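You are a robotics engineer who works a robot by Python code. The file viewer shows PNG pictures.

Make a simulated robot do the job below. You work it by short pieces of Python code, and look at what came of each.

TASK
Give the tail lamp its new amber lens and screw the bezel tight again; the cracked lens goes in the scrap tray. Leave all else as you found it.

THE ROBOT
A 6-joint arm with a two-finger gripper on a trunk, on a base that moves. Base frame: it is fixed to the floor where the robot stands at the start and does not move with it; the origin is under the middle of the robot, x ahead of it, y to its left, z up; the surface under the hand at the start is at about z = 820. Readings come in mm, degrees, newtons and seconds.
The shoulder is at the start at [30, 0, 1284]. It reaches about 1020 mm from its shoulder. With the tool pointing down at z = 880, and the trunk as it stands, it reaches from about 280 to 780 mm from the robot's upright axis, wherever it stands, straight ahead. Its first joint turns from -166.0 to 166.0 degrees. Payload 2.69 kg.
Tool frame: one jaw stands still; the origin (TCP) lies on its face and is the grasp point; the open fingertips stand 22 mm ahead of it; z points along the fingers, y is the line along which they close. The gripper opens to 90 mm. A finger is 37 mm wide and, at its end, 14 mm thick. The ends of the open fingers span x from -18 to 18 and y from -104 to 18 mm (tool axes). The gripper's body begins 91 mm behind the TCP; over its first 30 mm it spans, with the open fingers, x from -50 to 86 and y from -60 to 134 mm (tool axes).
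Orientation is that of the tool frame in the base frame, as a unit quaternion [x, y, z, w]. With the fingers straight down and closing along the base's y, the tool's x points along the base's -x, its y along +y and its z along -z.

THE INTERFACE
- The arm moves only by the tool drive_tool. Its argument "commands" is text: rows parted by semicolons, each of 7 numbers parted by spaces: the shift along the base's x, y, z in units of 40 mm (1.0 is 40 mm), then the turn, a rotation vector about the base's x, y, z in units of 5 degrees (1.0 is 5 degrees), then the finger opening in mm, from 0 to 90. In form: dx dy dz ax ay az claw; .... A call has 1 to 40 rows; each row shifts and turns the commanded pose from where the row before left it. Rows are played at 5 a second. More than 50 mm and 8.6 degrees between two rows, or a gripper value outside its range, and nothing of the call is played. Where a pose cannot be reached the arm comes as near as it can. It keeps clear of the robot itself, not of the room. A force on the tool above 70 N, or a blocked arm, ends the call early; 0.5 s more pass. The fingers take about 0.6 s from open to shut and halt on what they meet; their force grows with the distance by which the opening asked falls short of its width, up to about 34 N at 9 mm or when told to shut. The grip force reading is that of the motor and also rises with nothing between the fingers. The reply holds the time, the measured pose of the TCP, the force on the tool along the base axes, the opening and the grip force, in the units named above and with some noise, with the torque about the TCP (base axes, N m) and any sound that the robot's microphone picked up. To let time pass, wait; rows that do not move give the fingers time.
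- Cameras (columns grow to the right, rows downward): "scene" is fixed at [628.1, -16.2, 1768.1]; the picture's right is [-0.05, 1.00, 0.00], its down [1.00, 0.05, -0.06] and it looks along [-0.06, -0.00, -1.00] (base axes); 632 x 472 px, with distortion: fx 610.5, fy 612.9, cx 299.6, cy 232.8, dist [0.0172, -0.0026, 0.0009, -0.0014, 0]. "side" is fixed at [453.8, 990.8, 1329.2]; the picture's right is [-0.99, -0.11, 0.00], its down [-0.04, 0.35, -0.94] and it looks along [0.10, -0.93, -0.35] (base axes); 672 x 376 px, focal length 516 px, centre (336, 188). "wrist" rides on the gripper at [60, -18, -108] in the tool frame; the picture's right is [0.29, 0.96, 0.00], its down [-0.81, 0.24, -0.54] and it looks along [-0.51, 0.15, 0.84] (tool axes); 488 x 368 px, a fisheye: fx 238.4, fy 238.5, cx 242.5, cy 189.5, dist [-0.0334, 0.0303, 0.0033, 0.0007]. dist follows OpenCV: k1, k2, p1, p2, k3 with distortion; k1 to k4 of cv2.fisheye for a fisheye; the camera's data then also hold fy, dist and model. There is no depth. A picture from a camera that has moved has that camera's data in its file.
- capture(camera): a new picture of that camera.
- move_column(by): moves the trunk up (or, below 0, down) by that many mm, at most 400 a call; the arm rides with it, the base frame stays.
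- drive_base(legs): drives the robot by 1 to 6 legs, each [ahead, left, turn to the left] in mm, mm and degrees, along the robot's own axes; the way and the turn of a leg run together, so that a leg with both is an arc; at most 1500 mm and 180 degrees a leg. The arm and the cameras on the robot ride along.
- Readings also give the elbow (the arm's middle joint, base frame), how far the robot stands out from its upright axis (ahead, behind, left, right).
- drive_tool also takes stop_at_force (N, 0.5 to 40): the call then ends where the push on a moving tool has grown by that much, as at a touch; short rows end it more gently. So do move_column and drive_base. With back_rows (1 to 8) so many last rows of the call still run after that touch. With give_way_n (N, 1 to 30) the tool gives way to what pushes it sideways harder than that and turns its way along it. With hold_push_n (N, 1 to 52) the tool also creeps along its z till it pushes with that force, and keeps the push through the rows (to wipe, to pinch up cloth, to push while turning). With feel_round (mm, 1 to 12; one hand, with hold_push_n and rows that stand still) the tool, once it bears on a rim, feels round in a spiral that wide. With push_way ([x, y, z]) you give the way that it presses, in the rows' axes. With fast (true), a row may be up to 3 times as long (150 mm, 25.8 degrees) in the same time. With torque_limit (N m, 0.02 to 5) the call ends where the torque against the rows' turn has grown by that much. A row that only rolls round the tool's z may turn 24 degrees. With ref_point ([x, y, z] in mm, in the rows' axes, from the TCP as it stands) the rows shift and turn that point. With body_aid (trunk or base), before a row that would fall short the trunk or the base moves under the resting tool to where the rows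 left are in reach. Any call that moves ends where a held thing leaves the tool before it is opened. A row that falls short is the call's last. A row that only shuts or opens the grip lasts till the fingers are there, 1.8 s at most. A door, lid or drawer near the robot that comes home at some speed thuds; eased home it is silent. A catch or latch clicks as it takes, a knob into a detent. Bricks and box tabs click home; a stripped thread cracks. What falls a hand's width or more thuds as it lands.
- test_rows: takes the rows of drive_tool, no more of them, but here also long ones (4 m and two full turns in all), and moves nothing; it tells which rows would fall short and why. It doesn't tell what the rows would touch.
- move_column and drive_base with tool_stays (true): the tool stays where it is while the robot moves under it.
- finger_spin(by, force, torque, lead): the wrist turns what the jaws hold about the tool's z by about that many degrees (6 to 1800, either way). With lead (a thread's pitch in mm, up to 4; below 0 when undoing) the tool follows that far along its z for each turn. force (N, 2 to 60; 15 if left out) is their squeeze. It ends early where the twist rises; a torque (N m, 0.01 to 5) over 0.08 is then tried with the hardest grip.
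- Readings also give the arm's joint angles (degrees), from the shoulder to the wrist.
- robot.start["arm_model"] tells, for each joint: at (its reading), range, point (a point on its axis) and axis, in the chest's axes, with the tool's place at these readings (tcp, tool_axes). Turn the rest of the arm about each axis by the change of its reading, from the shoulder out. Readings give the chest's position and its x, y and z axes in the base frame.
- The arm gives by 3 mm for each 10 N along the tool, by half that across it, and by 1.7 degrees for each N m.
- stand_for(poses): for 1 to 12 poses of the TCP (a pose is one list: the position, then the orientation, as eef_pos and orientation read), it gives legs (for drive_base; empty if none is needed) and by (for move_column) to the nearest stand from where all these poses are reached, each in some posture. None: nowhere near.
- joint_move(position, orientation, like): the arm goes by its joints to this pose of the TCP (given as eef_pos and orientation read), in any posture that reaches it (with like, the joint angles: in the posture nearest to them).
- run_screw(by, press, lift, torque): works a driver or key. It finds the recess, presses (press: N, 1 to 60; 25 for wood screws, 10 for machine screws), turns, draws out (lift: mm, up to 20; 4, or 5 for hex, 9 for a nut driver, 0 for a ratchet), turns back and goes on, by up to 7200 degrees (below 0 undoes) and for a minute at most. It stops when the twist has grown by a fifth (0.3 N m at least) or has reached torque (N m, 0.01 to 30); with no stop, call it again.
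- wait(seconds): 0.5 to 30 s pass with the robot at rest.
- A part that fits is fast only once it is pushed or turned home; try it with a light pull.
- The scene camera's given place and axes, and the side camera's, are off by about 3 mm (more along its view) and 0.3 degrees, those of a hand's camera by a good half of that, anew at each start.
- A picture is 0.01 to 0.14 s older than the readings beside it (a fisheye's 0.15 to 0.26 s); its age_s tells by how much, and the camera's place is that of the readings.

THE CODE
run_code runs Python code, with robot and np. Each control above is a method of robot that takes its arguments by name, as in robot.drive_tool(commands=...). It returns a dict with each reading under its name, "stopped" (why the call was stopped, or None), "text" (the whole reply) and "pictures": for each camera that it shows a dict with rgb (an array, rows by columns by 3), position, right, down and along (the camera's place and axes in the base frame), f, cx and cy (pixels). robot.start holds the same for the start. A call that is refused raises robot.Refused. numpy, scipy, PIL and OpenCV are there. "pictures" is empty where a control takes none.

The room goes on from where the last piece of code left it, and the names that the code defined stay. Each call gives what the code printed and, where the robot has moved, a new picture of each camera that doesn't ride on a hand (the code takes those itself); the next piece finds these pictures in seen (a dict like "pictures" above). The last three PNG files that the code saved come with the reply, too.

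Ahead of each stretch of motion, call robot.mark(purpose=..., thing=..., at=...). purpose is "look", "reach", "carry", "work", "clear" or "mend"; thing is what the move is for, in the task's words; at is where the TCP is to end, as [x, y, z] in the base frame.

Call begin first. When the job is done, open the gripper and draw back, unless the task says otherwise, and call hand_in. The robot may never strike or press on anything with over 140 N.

Request:
begin()

```text
The code runs in /workdir/runs/start0.
t: 0.0
eef_pos: [381.7, -297.5, 1100.2]
orientation: [0.0, 1.0, 0.001, 0.0]
contact_force: [-0.3, 1.1, 0.2]
ft_torque: [0.02, 0.02, -0.02]
gripper_width: 89.9
finger_force: 0.0
joint angles: [40.2, 26.5, 0.0, 119.8, 0.0, 33.6, -40.3]
elbow: [195.9, -141.9, 1628.8]
trunk travel left (down, up): [-352.0, 188.0]
robot x, y, heading: [-0.6, -1.1, -0.1]
stands out: [445.0, 270.0, 270.0, 404.0]
chest position: [1.8, -1.5, 1284.0]
chest axes: [[1.0, 0.0, -0.0022], [0.0, 1.0, 0.0016], [0.0022, -0.0016, 1.0]]
at 0 s; pictures: scene, side
```

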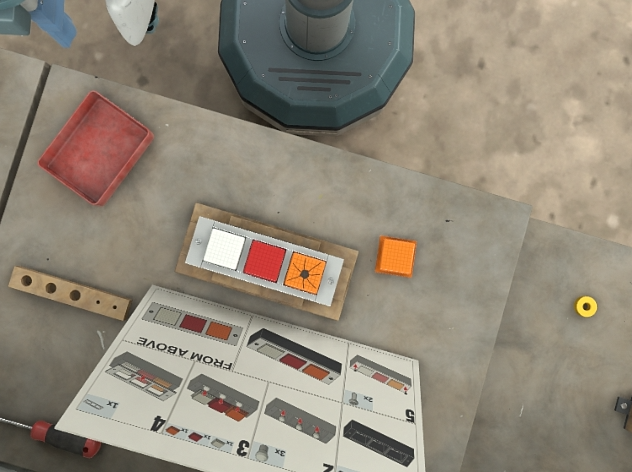

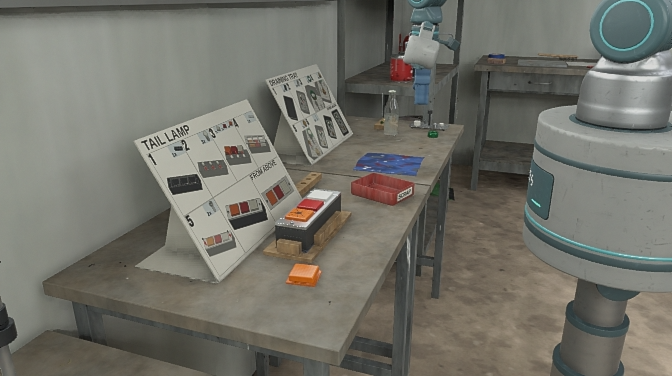

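```python
from PIL import Image
import cv2, json
print(robot.start.keys())
print({k:v for k,v in robot.start.items() if k not in('pictures',)})
P=robot.start['pictures']
for k in P: print(k,{a:b for a,b in P[k].items() if a!='rgb'})
def crop(rgb,box,s,name):
    Image.fromarray(rgb).crop(box).resize((int((box[2]-box[0])*s),int((box[3]-box[1])*s)),Image.LANCZOS).save(name)
crop(P['scene']['rgb'],(160,180,440,340),5,'a.png')
crop(P['scene']['rgb'],(0,250,440,472),3.5,'b.png')
crop(P['side']['rgb'],(120,80,440,300),4.5,'c.png')
```

```text
dict_keys(['stopped', 'text', 't', 'eef_pos', 'orientation', 'contact_force', 'ft_torque', 'gripper_width', 'finger_force', 'joint angles', 'elbow', 'trunk travel left (down, up)', 'robot x, y, heading', 'stands out', 'chest position', 'chest axes', 'pictures', 'arm_model'])
{'stopped': None, 'text': 't: 0.0\neef_pos: [381.7, -297.5, 1100.2]\norientation: [0.0, 1.0, 0.001, 0.0]\ncontact_force: [-0.3, 1.1, 0.2]\nft_torque: [0.02, 0.02, -0.02]\ngripper_width: 89.9\nfinger_force: 0.0\njoint angles: [40.2, 26.5, 0.0, 119.8, 0.0, 33.6, -40.3]\nelbow: [195.9, -141.9, 1628.8]\ntrunk travel left (down, up): [-352.0, 188.0]\nrobot x, y, heading: [-0.6, -1.1, -0.1]\nstands out: [445.0, 270.0, 270.0, 404.0]\nchest position: [1.8, -1.5, 1284.0]\nchest axes: [[1.0, 0.0, -0.0022], [0.0, 1.0, 0.0016], [0.0022, -0.0016, 1.0]]', 't': 0.0, 'eef_pos': [381.7, -297.5, 1100.2], 'orientation': [0.0, 1.0, 0.001, 0.0], 'contact_force': [-0.3, 1.1, 0.2], 'ft_torque': [0.02, 0.02, -0.02], 'gripper_width': 89.9, 'finger_force': 0.0, 'joint angles': [40.2, 26.5, 0.0, 119.8, 0.0, 33.6, -40.3], 'elbow': [195.9, -141.9, 1628.8], 'trunk travel left (down, up)': [-352.0, 188.0], 'robot x, y, heading': [-0.6, -1.1, -0.1], 'stands out': [445.0, 270.0, 270.0, 404.0], 'chest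 position': [1.8, -1.5, 1284.0], 'chest axes': [[1.0, 0.0, -0.0022], [0.0, 1.0, 0.0016], [0.0022, -0.0016, 1.0]], 'arm_model': {'at': [40.24, 26.51, 0.0, 119.83, 0.03, 33.59, -40.27], 'range': [[-164.0, 164.0], [-84.0, 118.0], [0.0, 0.0], [2.0, 147.0], [-164.0, 164.0], [-115.0, 115.0], [-172.0, 172.0]], 'point': [[27.5, 1.7, -172.4], [27.1, 2.0, 0.7], [68.3, -32.9, 109.8], [191.6, -137.2, 346.6], [267.5, -201.5, 269.1], [375.8, -293.0, 57.6], [376.0, -293.2, -12.4]], 'axis': [[0.0022, -0.0016, -1.0], [0.646, 0.7634, 0.0002], [0.0, 0.0, 0.0], [0.646, 0.7634, 0.0002], [0.425, -0.3594, -0.8308], [0.6463, 0.7631, 0.0005], [0.0035, -0.0022, -1.0]], 'slides': [False, False, False, False, False, False, False], 'tcp': [376.6, -293.5, -180.4], 'tool_axes': [[-1.0, -0.0001, -0.0035], [-0.0001, 1.0, -0.0022], [0.0035, -0.0022, -1.0]]}}
scene {'position': array([ 628.1,  -16.2, 1768.1]), 'right': array([-0.0494,  0.9988,  0.    ]), 'down': array([ 0.997 ,  0.0493, -0.0598]), 'along': array([-0.0597, -0.003 , -0.9982]), 'f': 610.5, 'cx': 299.6, 'cy': 232.8, 'fy': 612.9, 'dist': array([ 0.0172, -0.0026,  0.0009, -0.0014,  0.    ]), 'model': 'radial', 'age_s': 0.117}
wrist {'position': array([ 322.5, -315.2, 1208.6]), 'right': array([-0.2879,  0.9577,  0.0013]), 'down': array([0.8084, 0.2423, 0.5364]), 'along': array([ 0.5134,  0.1555, -0.8439]), 'f': 238.4, 'cx': 242.5, 'cy': 189.5, 'fy': 238.5, 'dist': array([-0.0334,  0.0303,  0.0033,  0.0007]), 'model': 'fisheye', 'age_s': 0.234}
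side {'position': array([ 453.8,  990.8, 1329.2]), 'right': array([-0.9943, -0.1067,  0.    ]), 'down': array([-0.0373,  0.3473, -0.937 ]), 'along': array([ 0.1   , -0.9317, -0.3493]), 'f': 516.5, 'cx': 336.0, 'cy': 188.0, 'age_s': 0.106}
at 0 s; pictures: a.png, b.png, c.png
```

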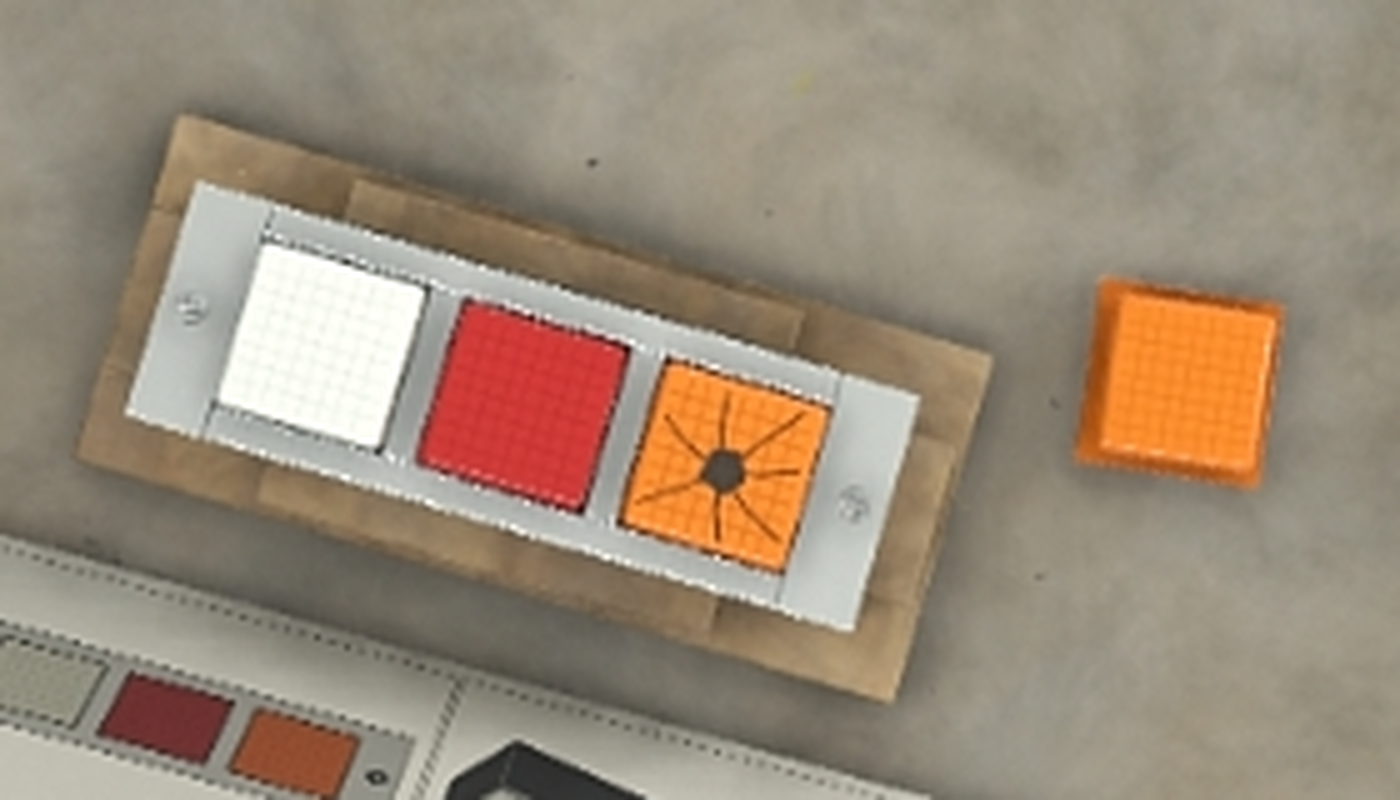

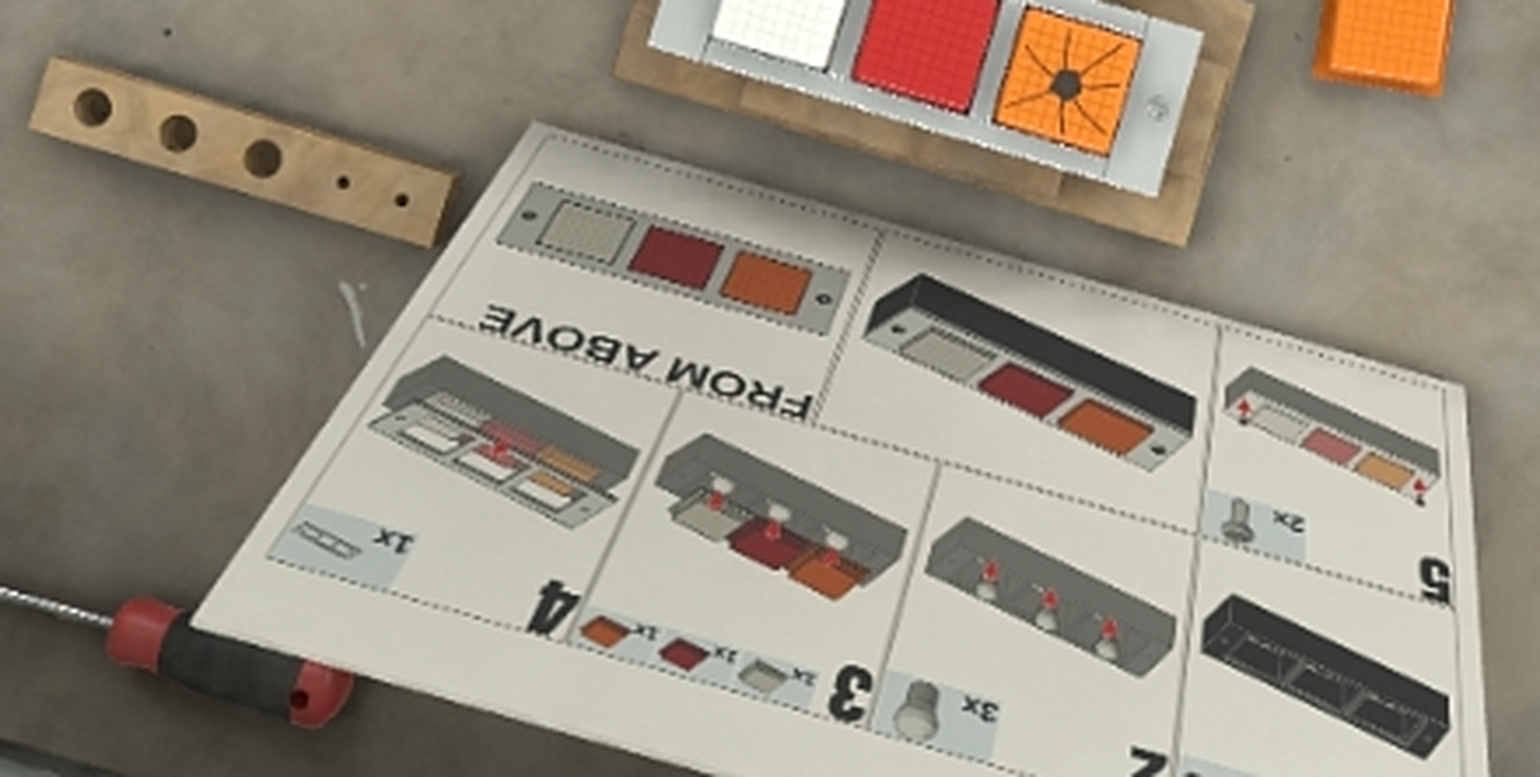

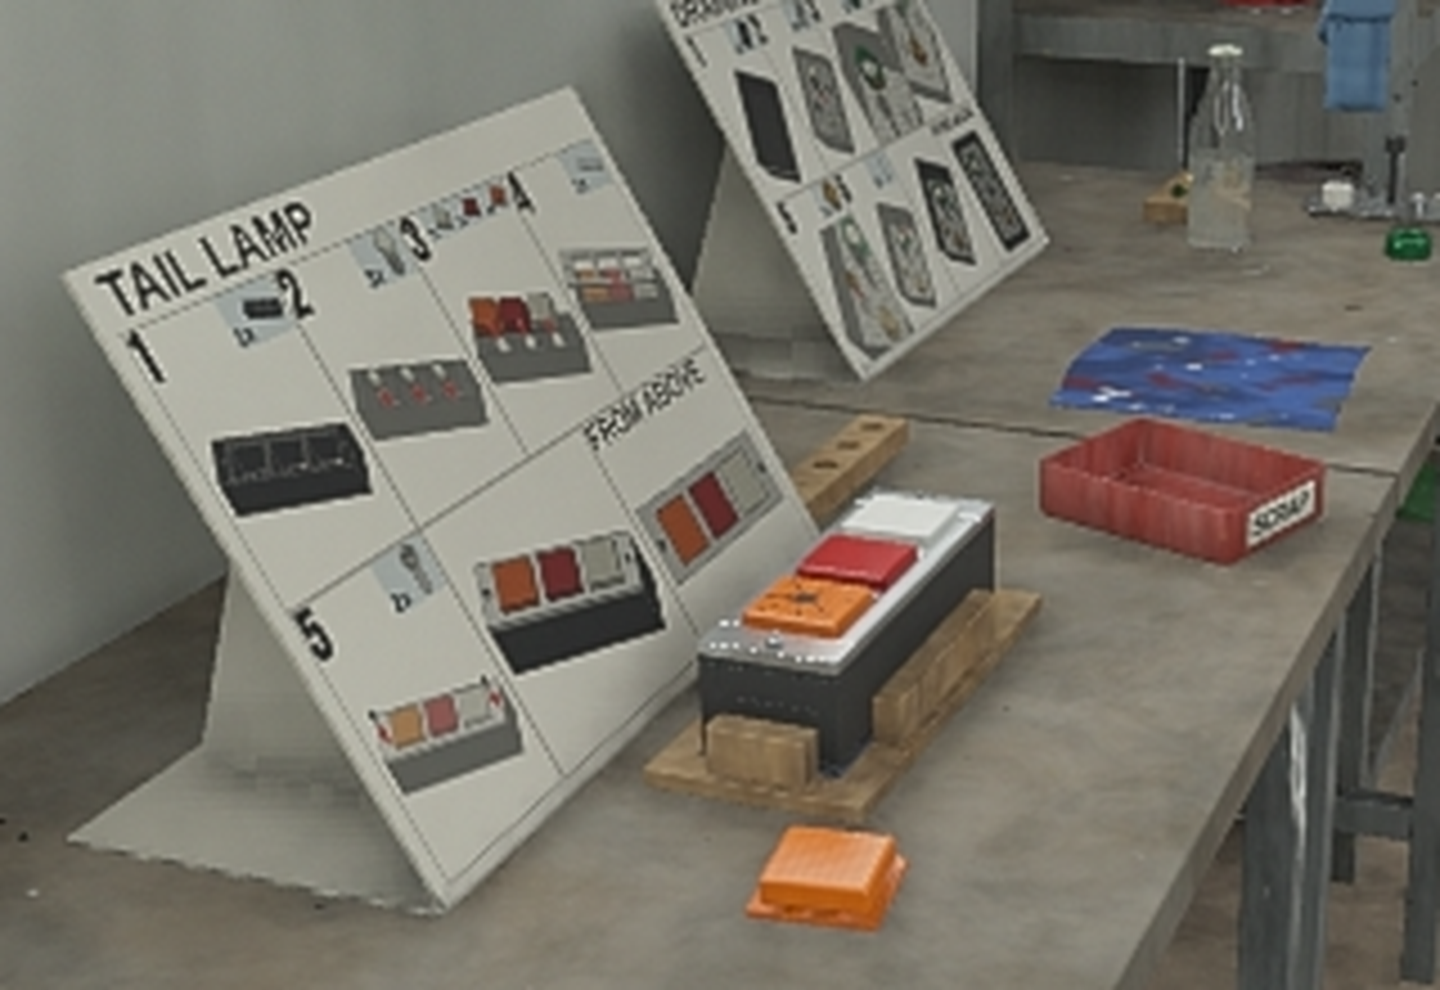

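```python
crop(P['wrist']['rgb'],(0,0,488,368),3,'a.png')
crop(P['scene']['rgb'],(0,0,632,472),2.4,'b.png')
crop(P['side']['rgb'],(0,0,672,376),2.3,'c.png')
```

```text
at 0 s; pictures: a.png, b.png, c.png
```

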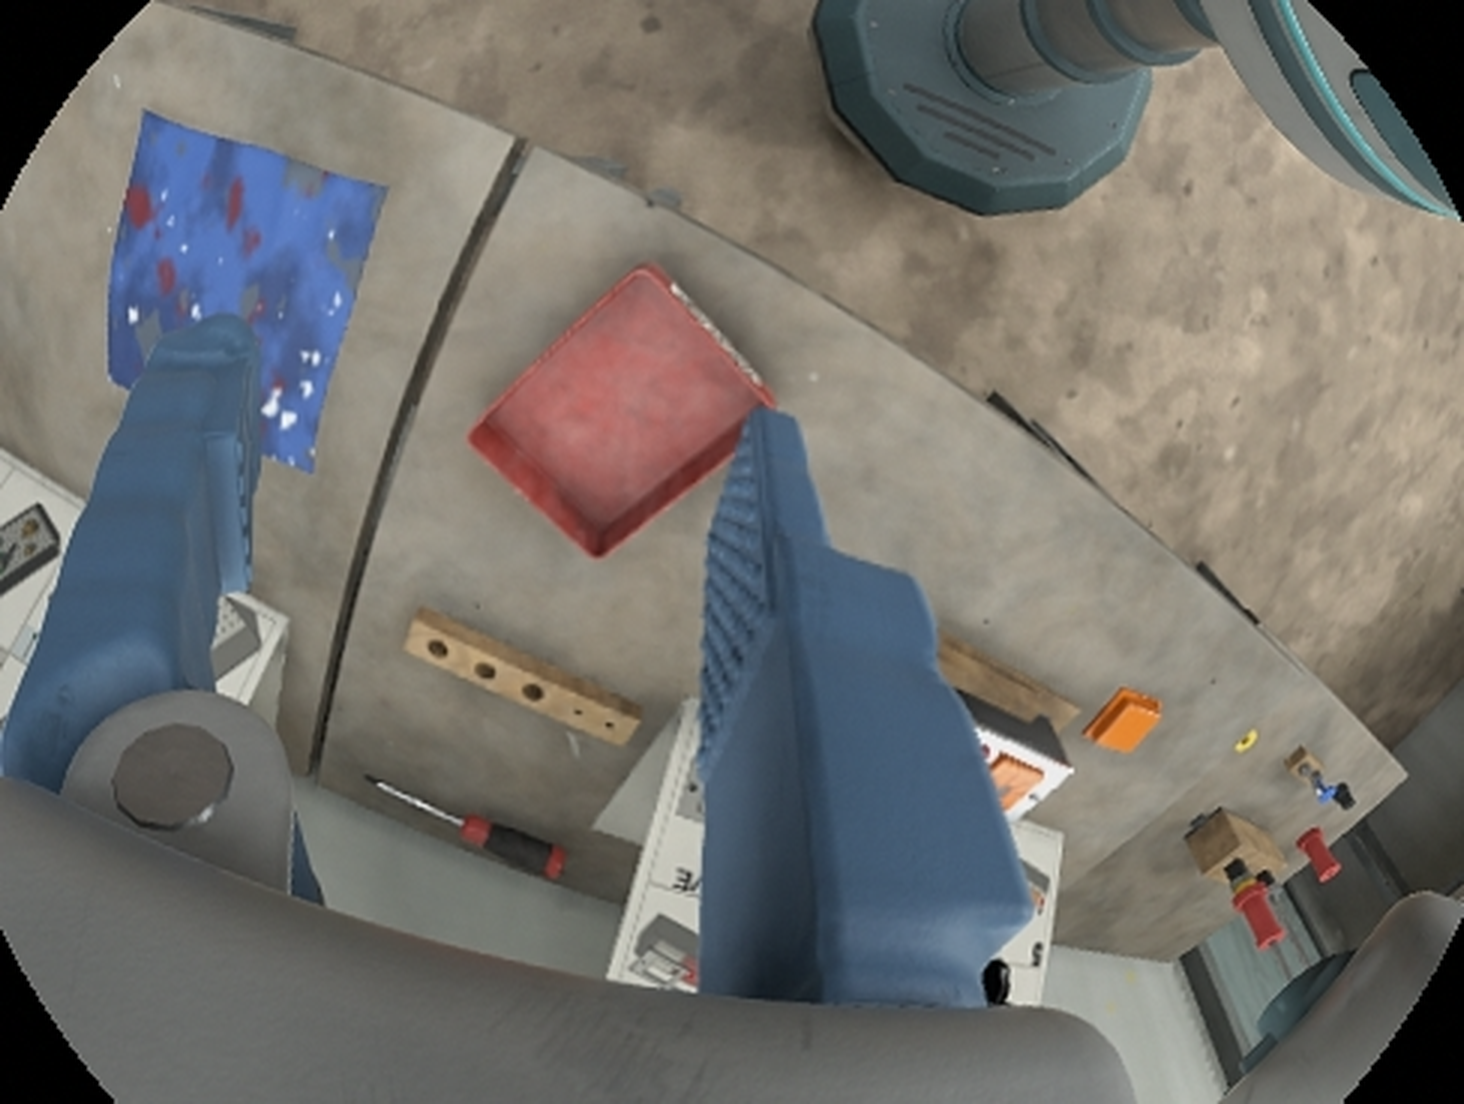

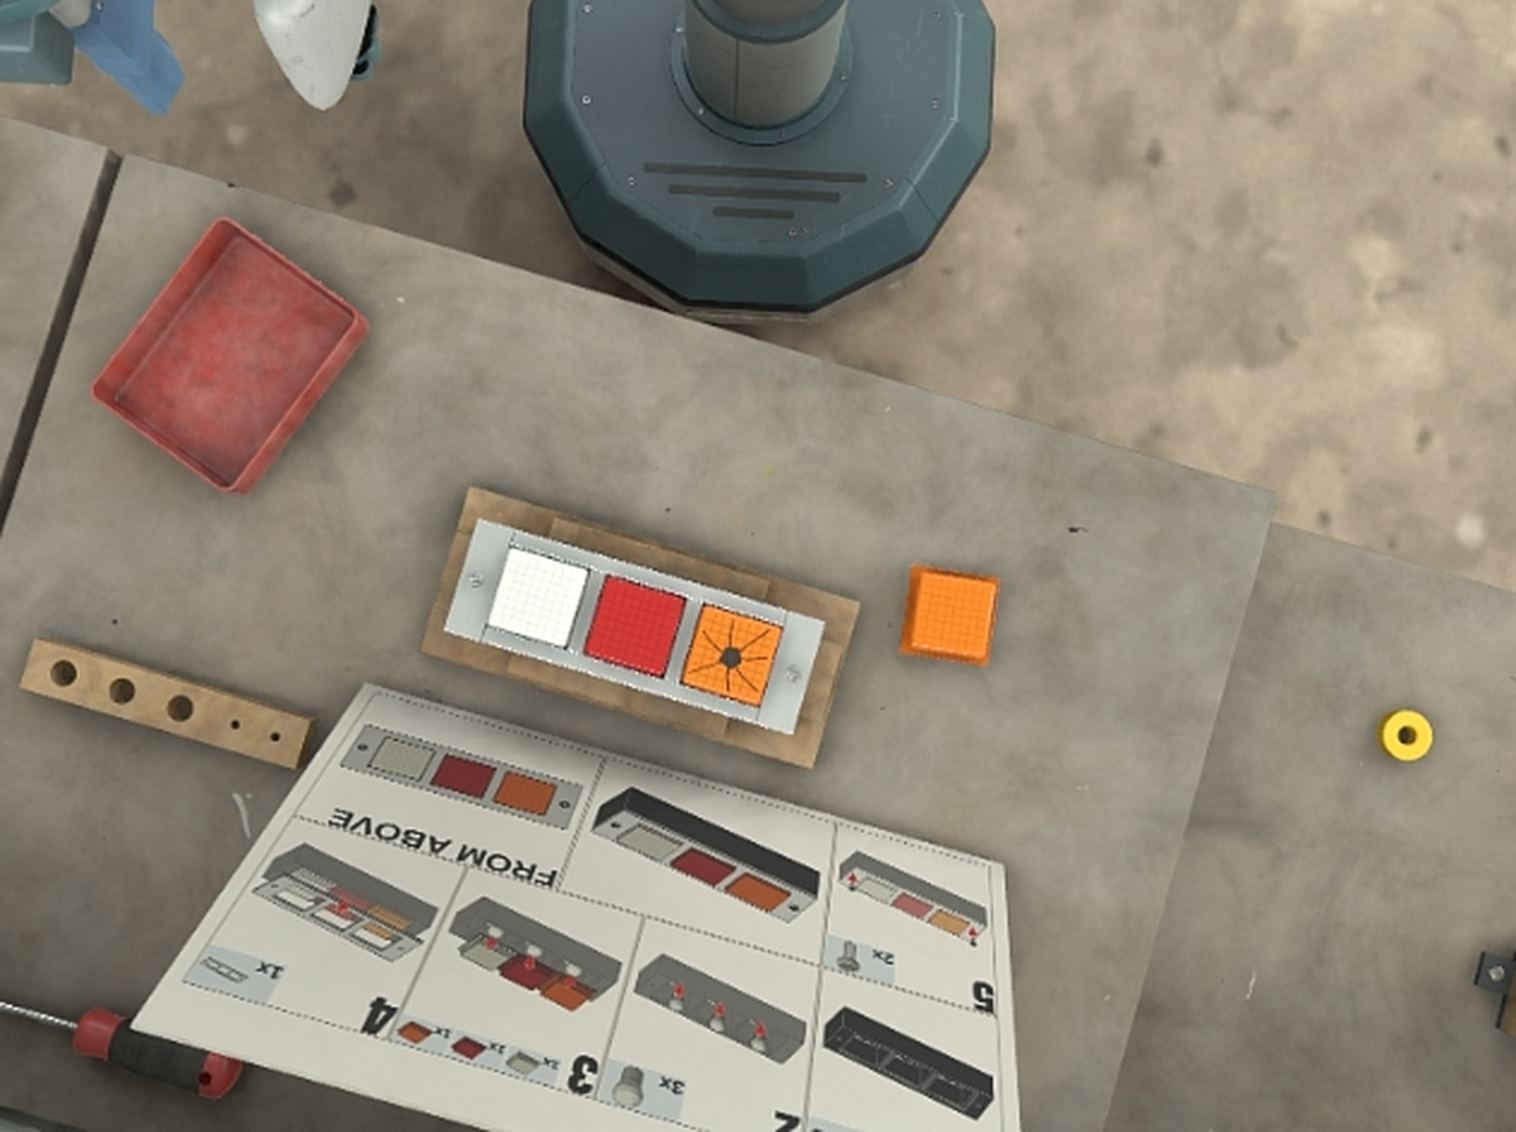

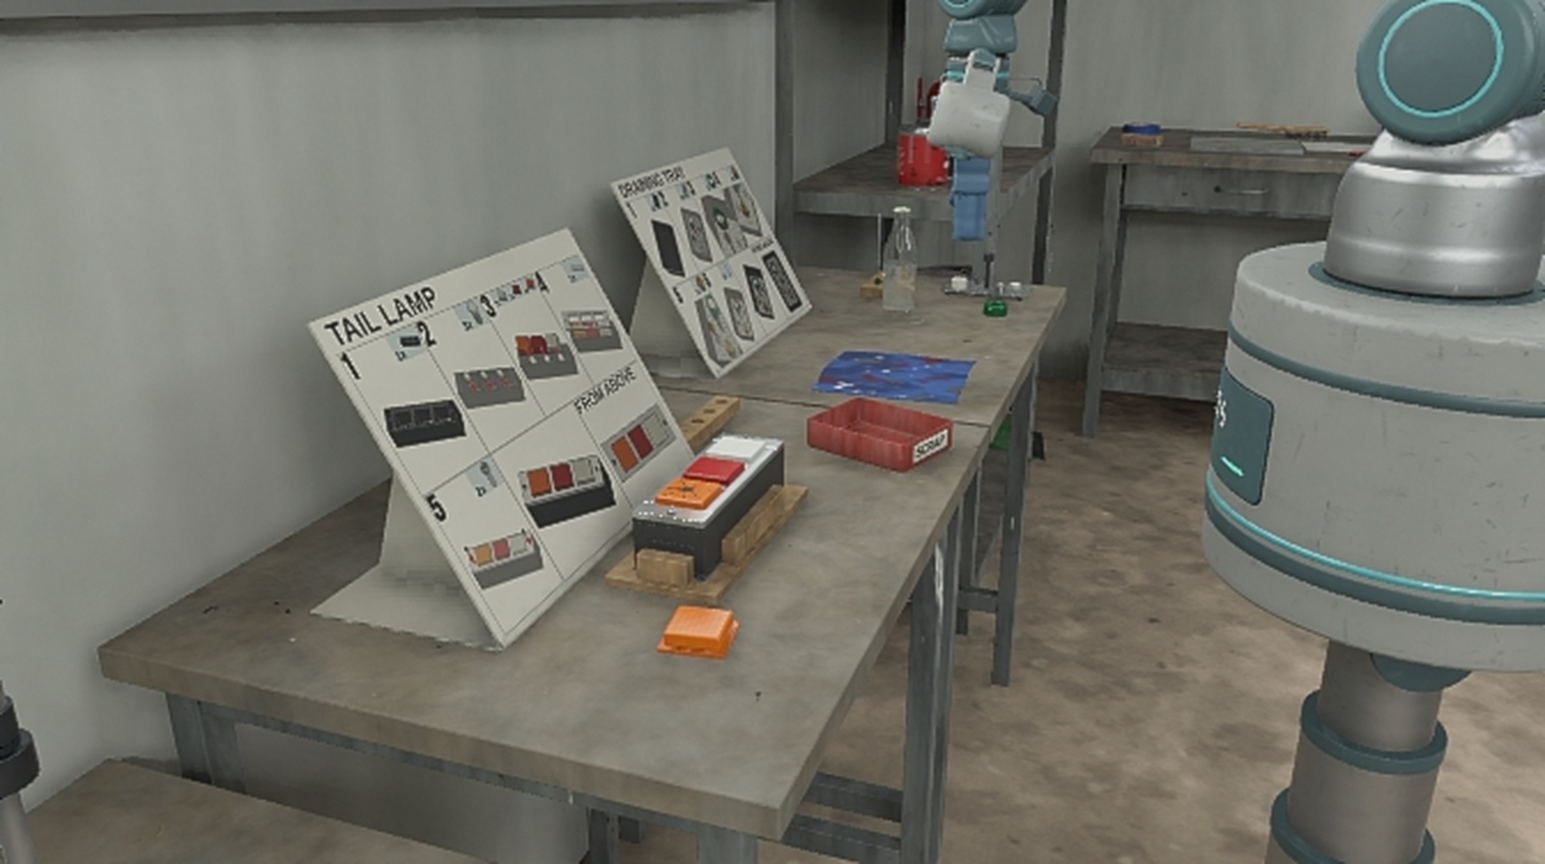

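```python
def cap(cam,n=1):
    ims=[]
    for i in range(n):
        r=robot.capture(camera=cam); p=r['pictures'][cam]; ims.append(p['rgb'].astype(float))
    p=dict(p); p['rgb']=np.clip(np.mean(ims,0)+.5,0,255).astype(np.uint8)
    return p
S=cap('scene',6); D=cap('side',6); W=cap('wrist',6)
def tile(items,name,cols=2):
    ims=[Image.fromarray(rgb).crop(b).resize((int((b[2]-b[0])*s),int((b[3]-b[1])*s)),Image.BICUBIC) for rgb,b,s in items]
    w=max(i.width for i in ims);h=max(i.height for i in ims)
    rows=(len(ims)+cols-1)//cols
    o=Image.new('RGB',(w*cols,h*rows))
    for k,i in enumerate(ims): o.paste(i,((k%cols)*w,(k//cols)*h))
    o.save(name)
tile([(S['rgb'],(183,227,213,257),20),(S['rgb'],(316,266,346,296),20),(D['rgb'],(272,205,312,245),15),(S['rgb'],(335,380,375,420),15)],'a.png')
crop(W['rgb'],(370,220,488,340),10,'b.png')
crop(W['rgb'],(100,190,240,310),10,'c.png')
```

```text
at 0 s; pictures: a.png, b.png, c.png
```

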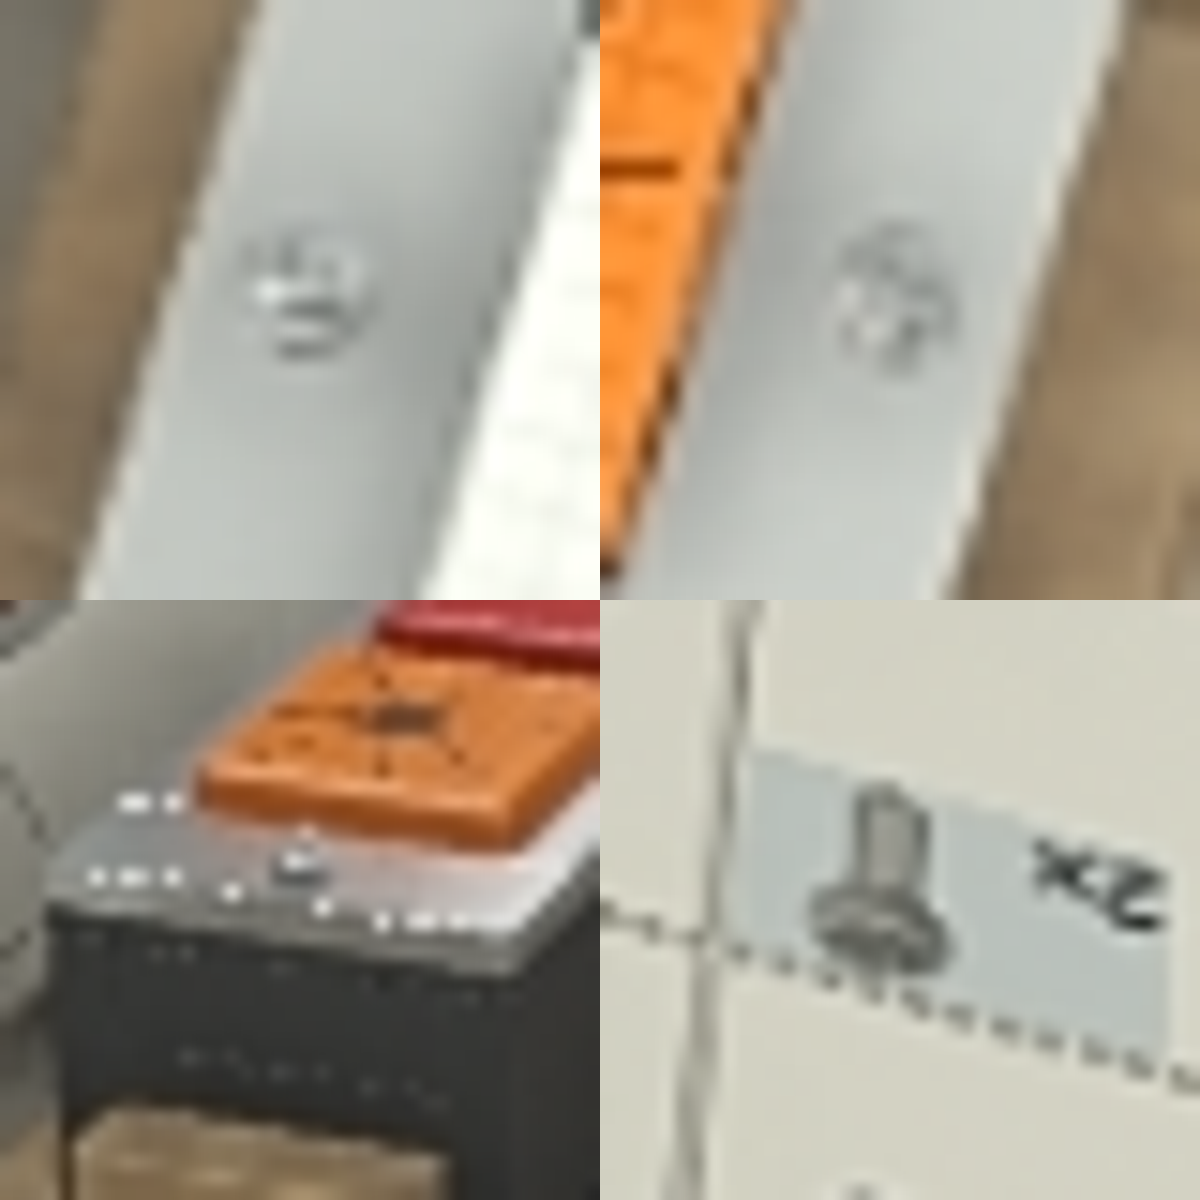

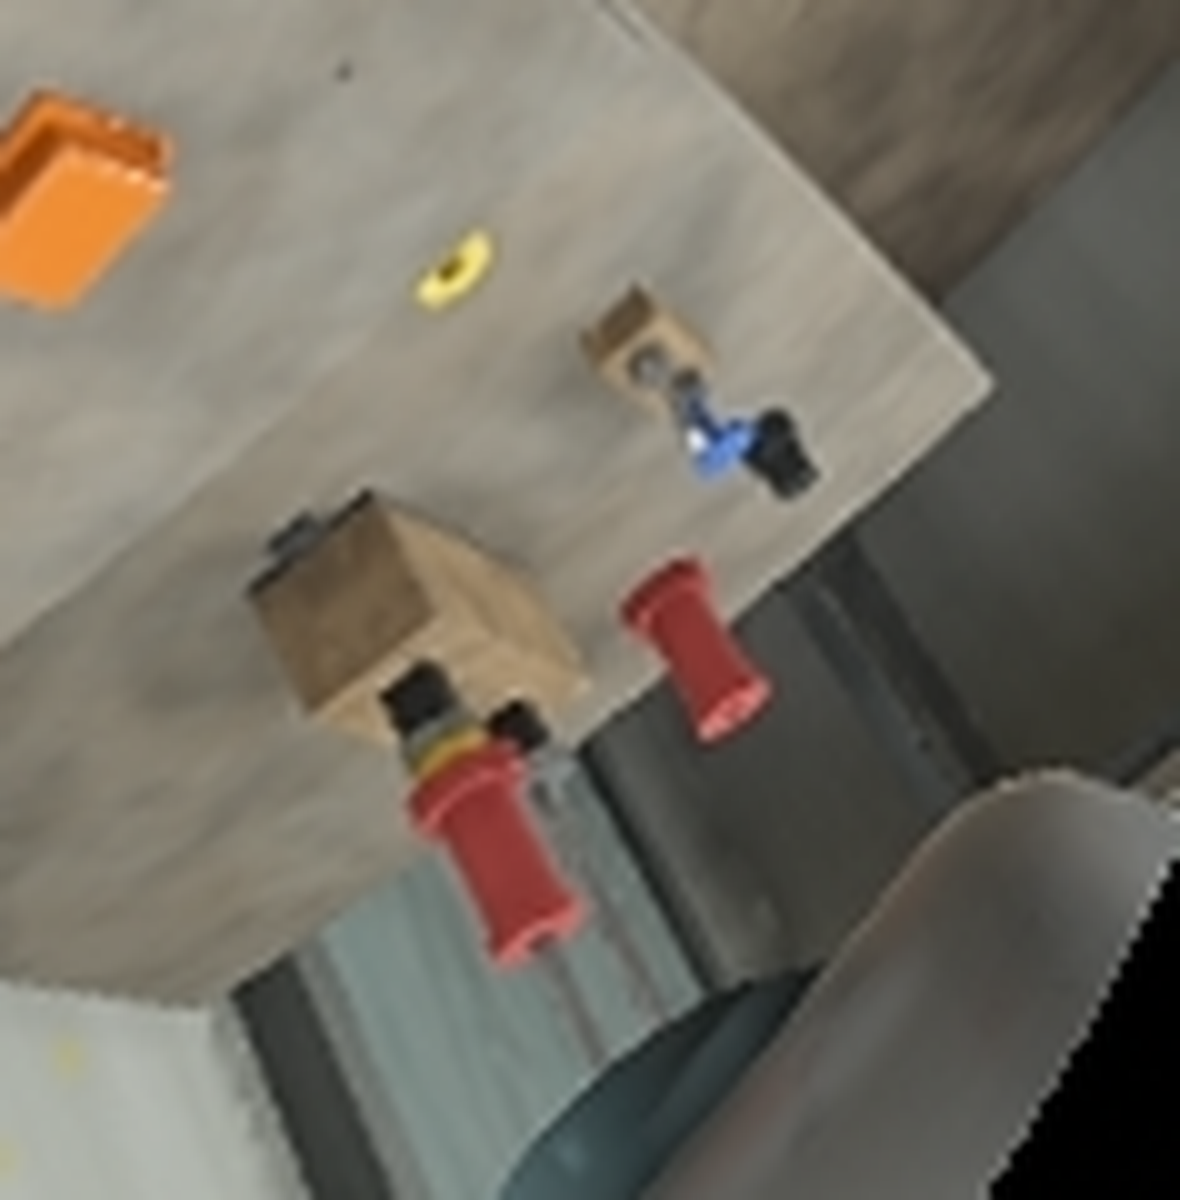

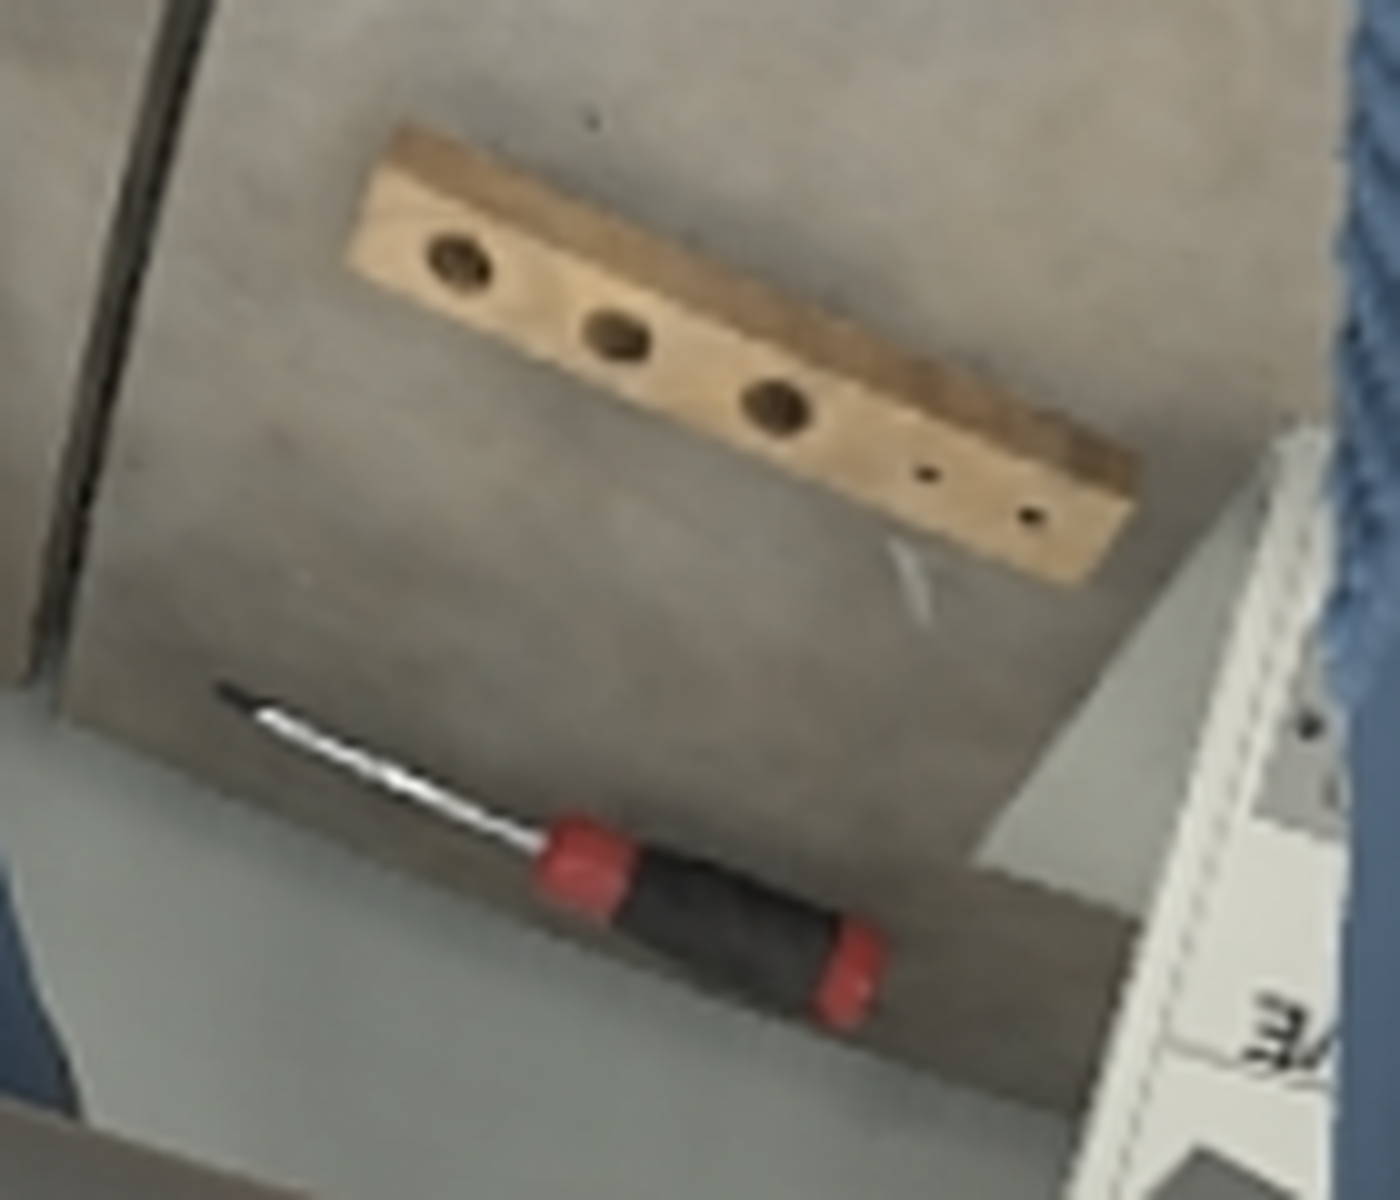

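```python
from scipy.spatial.transform import Rotation as Ro, Slerp
from scipy.optimize import least_squares
np.set_printoptions(precision=2,suppress=True,linewidth=150)
def Kof(p): return np.array([[p['f'],0,p['cx']],[0,p.get('fy',p['f']),p['cy']],[0,0,1.]])
def Rof(p): return np.array([p['right'],p['down'],p['along']],float)
def ray(p,uv):
    uv=np.array(uv,float).reshape(-1,1,2)
    if p.get('model')=='fisheye': n=cv2.fisheye.undistortPoints(uv,Kof(p),np.array(p['dist'],float))
    else: n=cv2.undistortPoints(uv,Kof(p),np.array(p.get('dist',np.zeros(5)),float))
    n=n.reshape(-1,2); d=np.c_[n,np.ones(len(n))]@Rof(p)
    d/=np.linalg.norm(d,axis=1)[:,None]
    return d[0] if len(d)==1 else d
def onz(p,uv,z):
    d=ray(p,uv); o=np.array(p['position'],float)
    return o+d*((z-o[2])/d[...,2:3])
def proj(p,X):
    X=np.array(X,float).reshape(-1,3); c=(X-np.array(p['position']))@Rof(p).T
    if p.get('model')=='fisheye':
        r=np.hypot(c[:,0],c[:,1]); th=np.arctan2(r,c[:,2]); k=p['dist']
        td=th*(1+k[0]*th**2+k[1]*th**4+k[2]*th**6+k[3]*th**8); s=td/np.maximum(r,1e-9)
        uv=np.c_[p['f']*c[:,0]*s+p['cx'],p['fy']*c[:,1]*s+p['cy']]
    else:
        uv=cv2.projectPoints(c.reshape(-1,1,3),np.zeros(3),np.zeros(3),Kof(p),np.array(p.get('dist',np.zeros(5)),float))[0].reshape(-1,2)
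    return uv[0] if len(uv)==1 else uv
def tri(obs):
    A=np.zeros((3,3));b=np.zeros(3)
    for p,uv in obs:
        d=ray(p,uv);M=np.eye(3)-np.outer(d,d);A+=M;b+=M@np.array(p['position'])
    X=np.linalg.solve(A,b)
    return X,[np.round(proj(p,X)-uv,1) for p,uv in obs]
def sa(x,y): return (160+x/5-.5,180+y/5-.5)
def sc(x,y): return (120+x/4.5-.5,80+y/4.5-.5)
print('screw amber',tri([(S,sa(853,505)),(D,sc(773,642))]))
print('bezel near-left',tri([(S,sa(920,397)),(D,sc(836,666))]))
print('bezel far-left',tri([(S,sa(853,632)),(D,sc(698,648))]))
print('bezel near-right',tri([(S,sa(198,181)),(D,sc(995,502))]))
print('crack',tri([(S,sa(723,470)),(D,sc(804,598))]))
print('board nl',tri([(S,sa(994,356)),(D,sc(862,800))]))
print('board fl',tri([(S,sa(893,703)),(D,sc(645,770))]))
print('new lens base nl',tri([(S,sa(1285,305)),(D,sc(880,928))]))
print('new lens base fl',tri([(S,sa(1258,490)),(D,sc(748,915))]))
print('new lens top nr',tri([(S,sa(1122,293)),(D,sc(893,835))]))
print('table corner',tri([(S,(1275/2.4,492/2.4)),(D,(780/2.3,808/2.3))]))
print('sheet top right',tri([(S,(131/2.4,1026/2.4)),(D,sc(571,86))]))
print('sheet bottom left',tri([(S,(1003/2.4,864/2.4)),(D,sc(447,908))]))
print('hole1',tri([(S,(93/3.5-.5,250+106/3.5-.5)),(D,sc(871,427)),(W,(145.5,216))]))
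print('hole4',tri([(S,(343/3.5-.5,250+182/3.5-.5)),(W,(192.2,236.8))]))
print('hole5',tri([(S,(402/3.5-.5,250+200/3.5-.5)),(W,(202.6,241.1))]))
print('driver neck',tri([(S,(110/3.5-.5,250+622/3.5-.5)),(W,(153.5,274))]))
print('driver end',tri([(S,(350/3.5-.5,250+700/3.5-.5)),(W,(187.5,287.5))]))
print('driver tip',onz(W,(121,258),830))
print('tray',onz(S,(232/2.4,355/2.4),850))
crop(D['rgb'],(340,0,600,160),6,'a.png')
crop(S['rgb'],(0,400,120,472),12,'b.png')
```

```text
screw amber (array([645.78,  29.05, 889.71]), [array([0.4, 3. ]), array([ 2.1, -0. ])])
bezel near-left (array([613.8 ,  46.93, 887.49]), [array([0.3, 2.8]), array([ 2. , -0.1])])
bezel far-left (array([681.36,  30.87, 885.66]), [array([0.4, 2.5]), array([1.7, 0. ])])
bezel near-right (array([ 562.35, -164.22,  889.44]), [array([0.2, 3. ]), array([ 1.8, -0.2])])
crack (array([637.75,  -8.75, 896.04]), [array([0.4, 3.1]), array([ 2.1, -0.1])])
board nl (array([599.  ,  72.73, 834.09]), [array([0.3, 2.6]), array([ 2. , -0.1])])
board fl (array([705.25,  47.03, 829.72]), [array([0.4, 2.3]), array([1.7, 0. ])])
new lens base nl (array([578.13, 162.97, 823.76]), [array([0.3, 2.4]), array([ 2. , -0.1])])
new lens base fl (array([635.07, 157.06, 822.6 ]), [array([0.3, 2.2]), array([ 1.8, -0. ])])
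new lens top nr (array([578.84, 110.57, 838.43]), [array([0.3, 3.1]), array([ 2.4, -0.2])])
table corner (array([514.48, 340.24, 819.41]), [array([0.3, 2.8]), array([ 2.8, -0.3])])
sheet top right (array([ 814.39, -274.54, 1085.67]), [array([0.1, 1.9]), array([0.8, 0.1])])
sheet bottom left (array([759.37, 171.75, 826.39]), [array([0.5, 2.3]), array([1.8, 0.1])])
hole1 (array([ 668.74, -425.7 ,  839.46]), [array([1. , 3.6]), array([ 1.6, -0.4]), array([-0.2, -0.5])])
hole4 (array([ 690.54, -316.86,  844.05]), [array([-0.1,  0. ]), array([0., 0.])])
hole5 (array([ 697.29, -292.17,  842.53]), [array([-0.4,  0.1]), array([ 0.3, -0.1])])
driver neck (array([ 880.08, -402.14,  837.31]), [array([ 1.3, -0.2]), array([-0.6,  0.1])])
driver end (array([ 909.07, -300.89,  834.56]), [array([ 0.1, -0. ]), array([-0.1,  0. ])])
driver tip [ 858.67 -498.18  830.  ]
tray [ 460.11 -332.17  850.  ]
at 0 s; pictures: a.png, b.png
```

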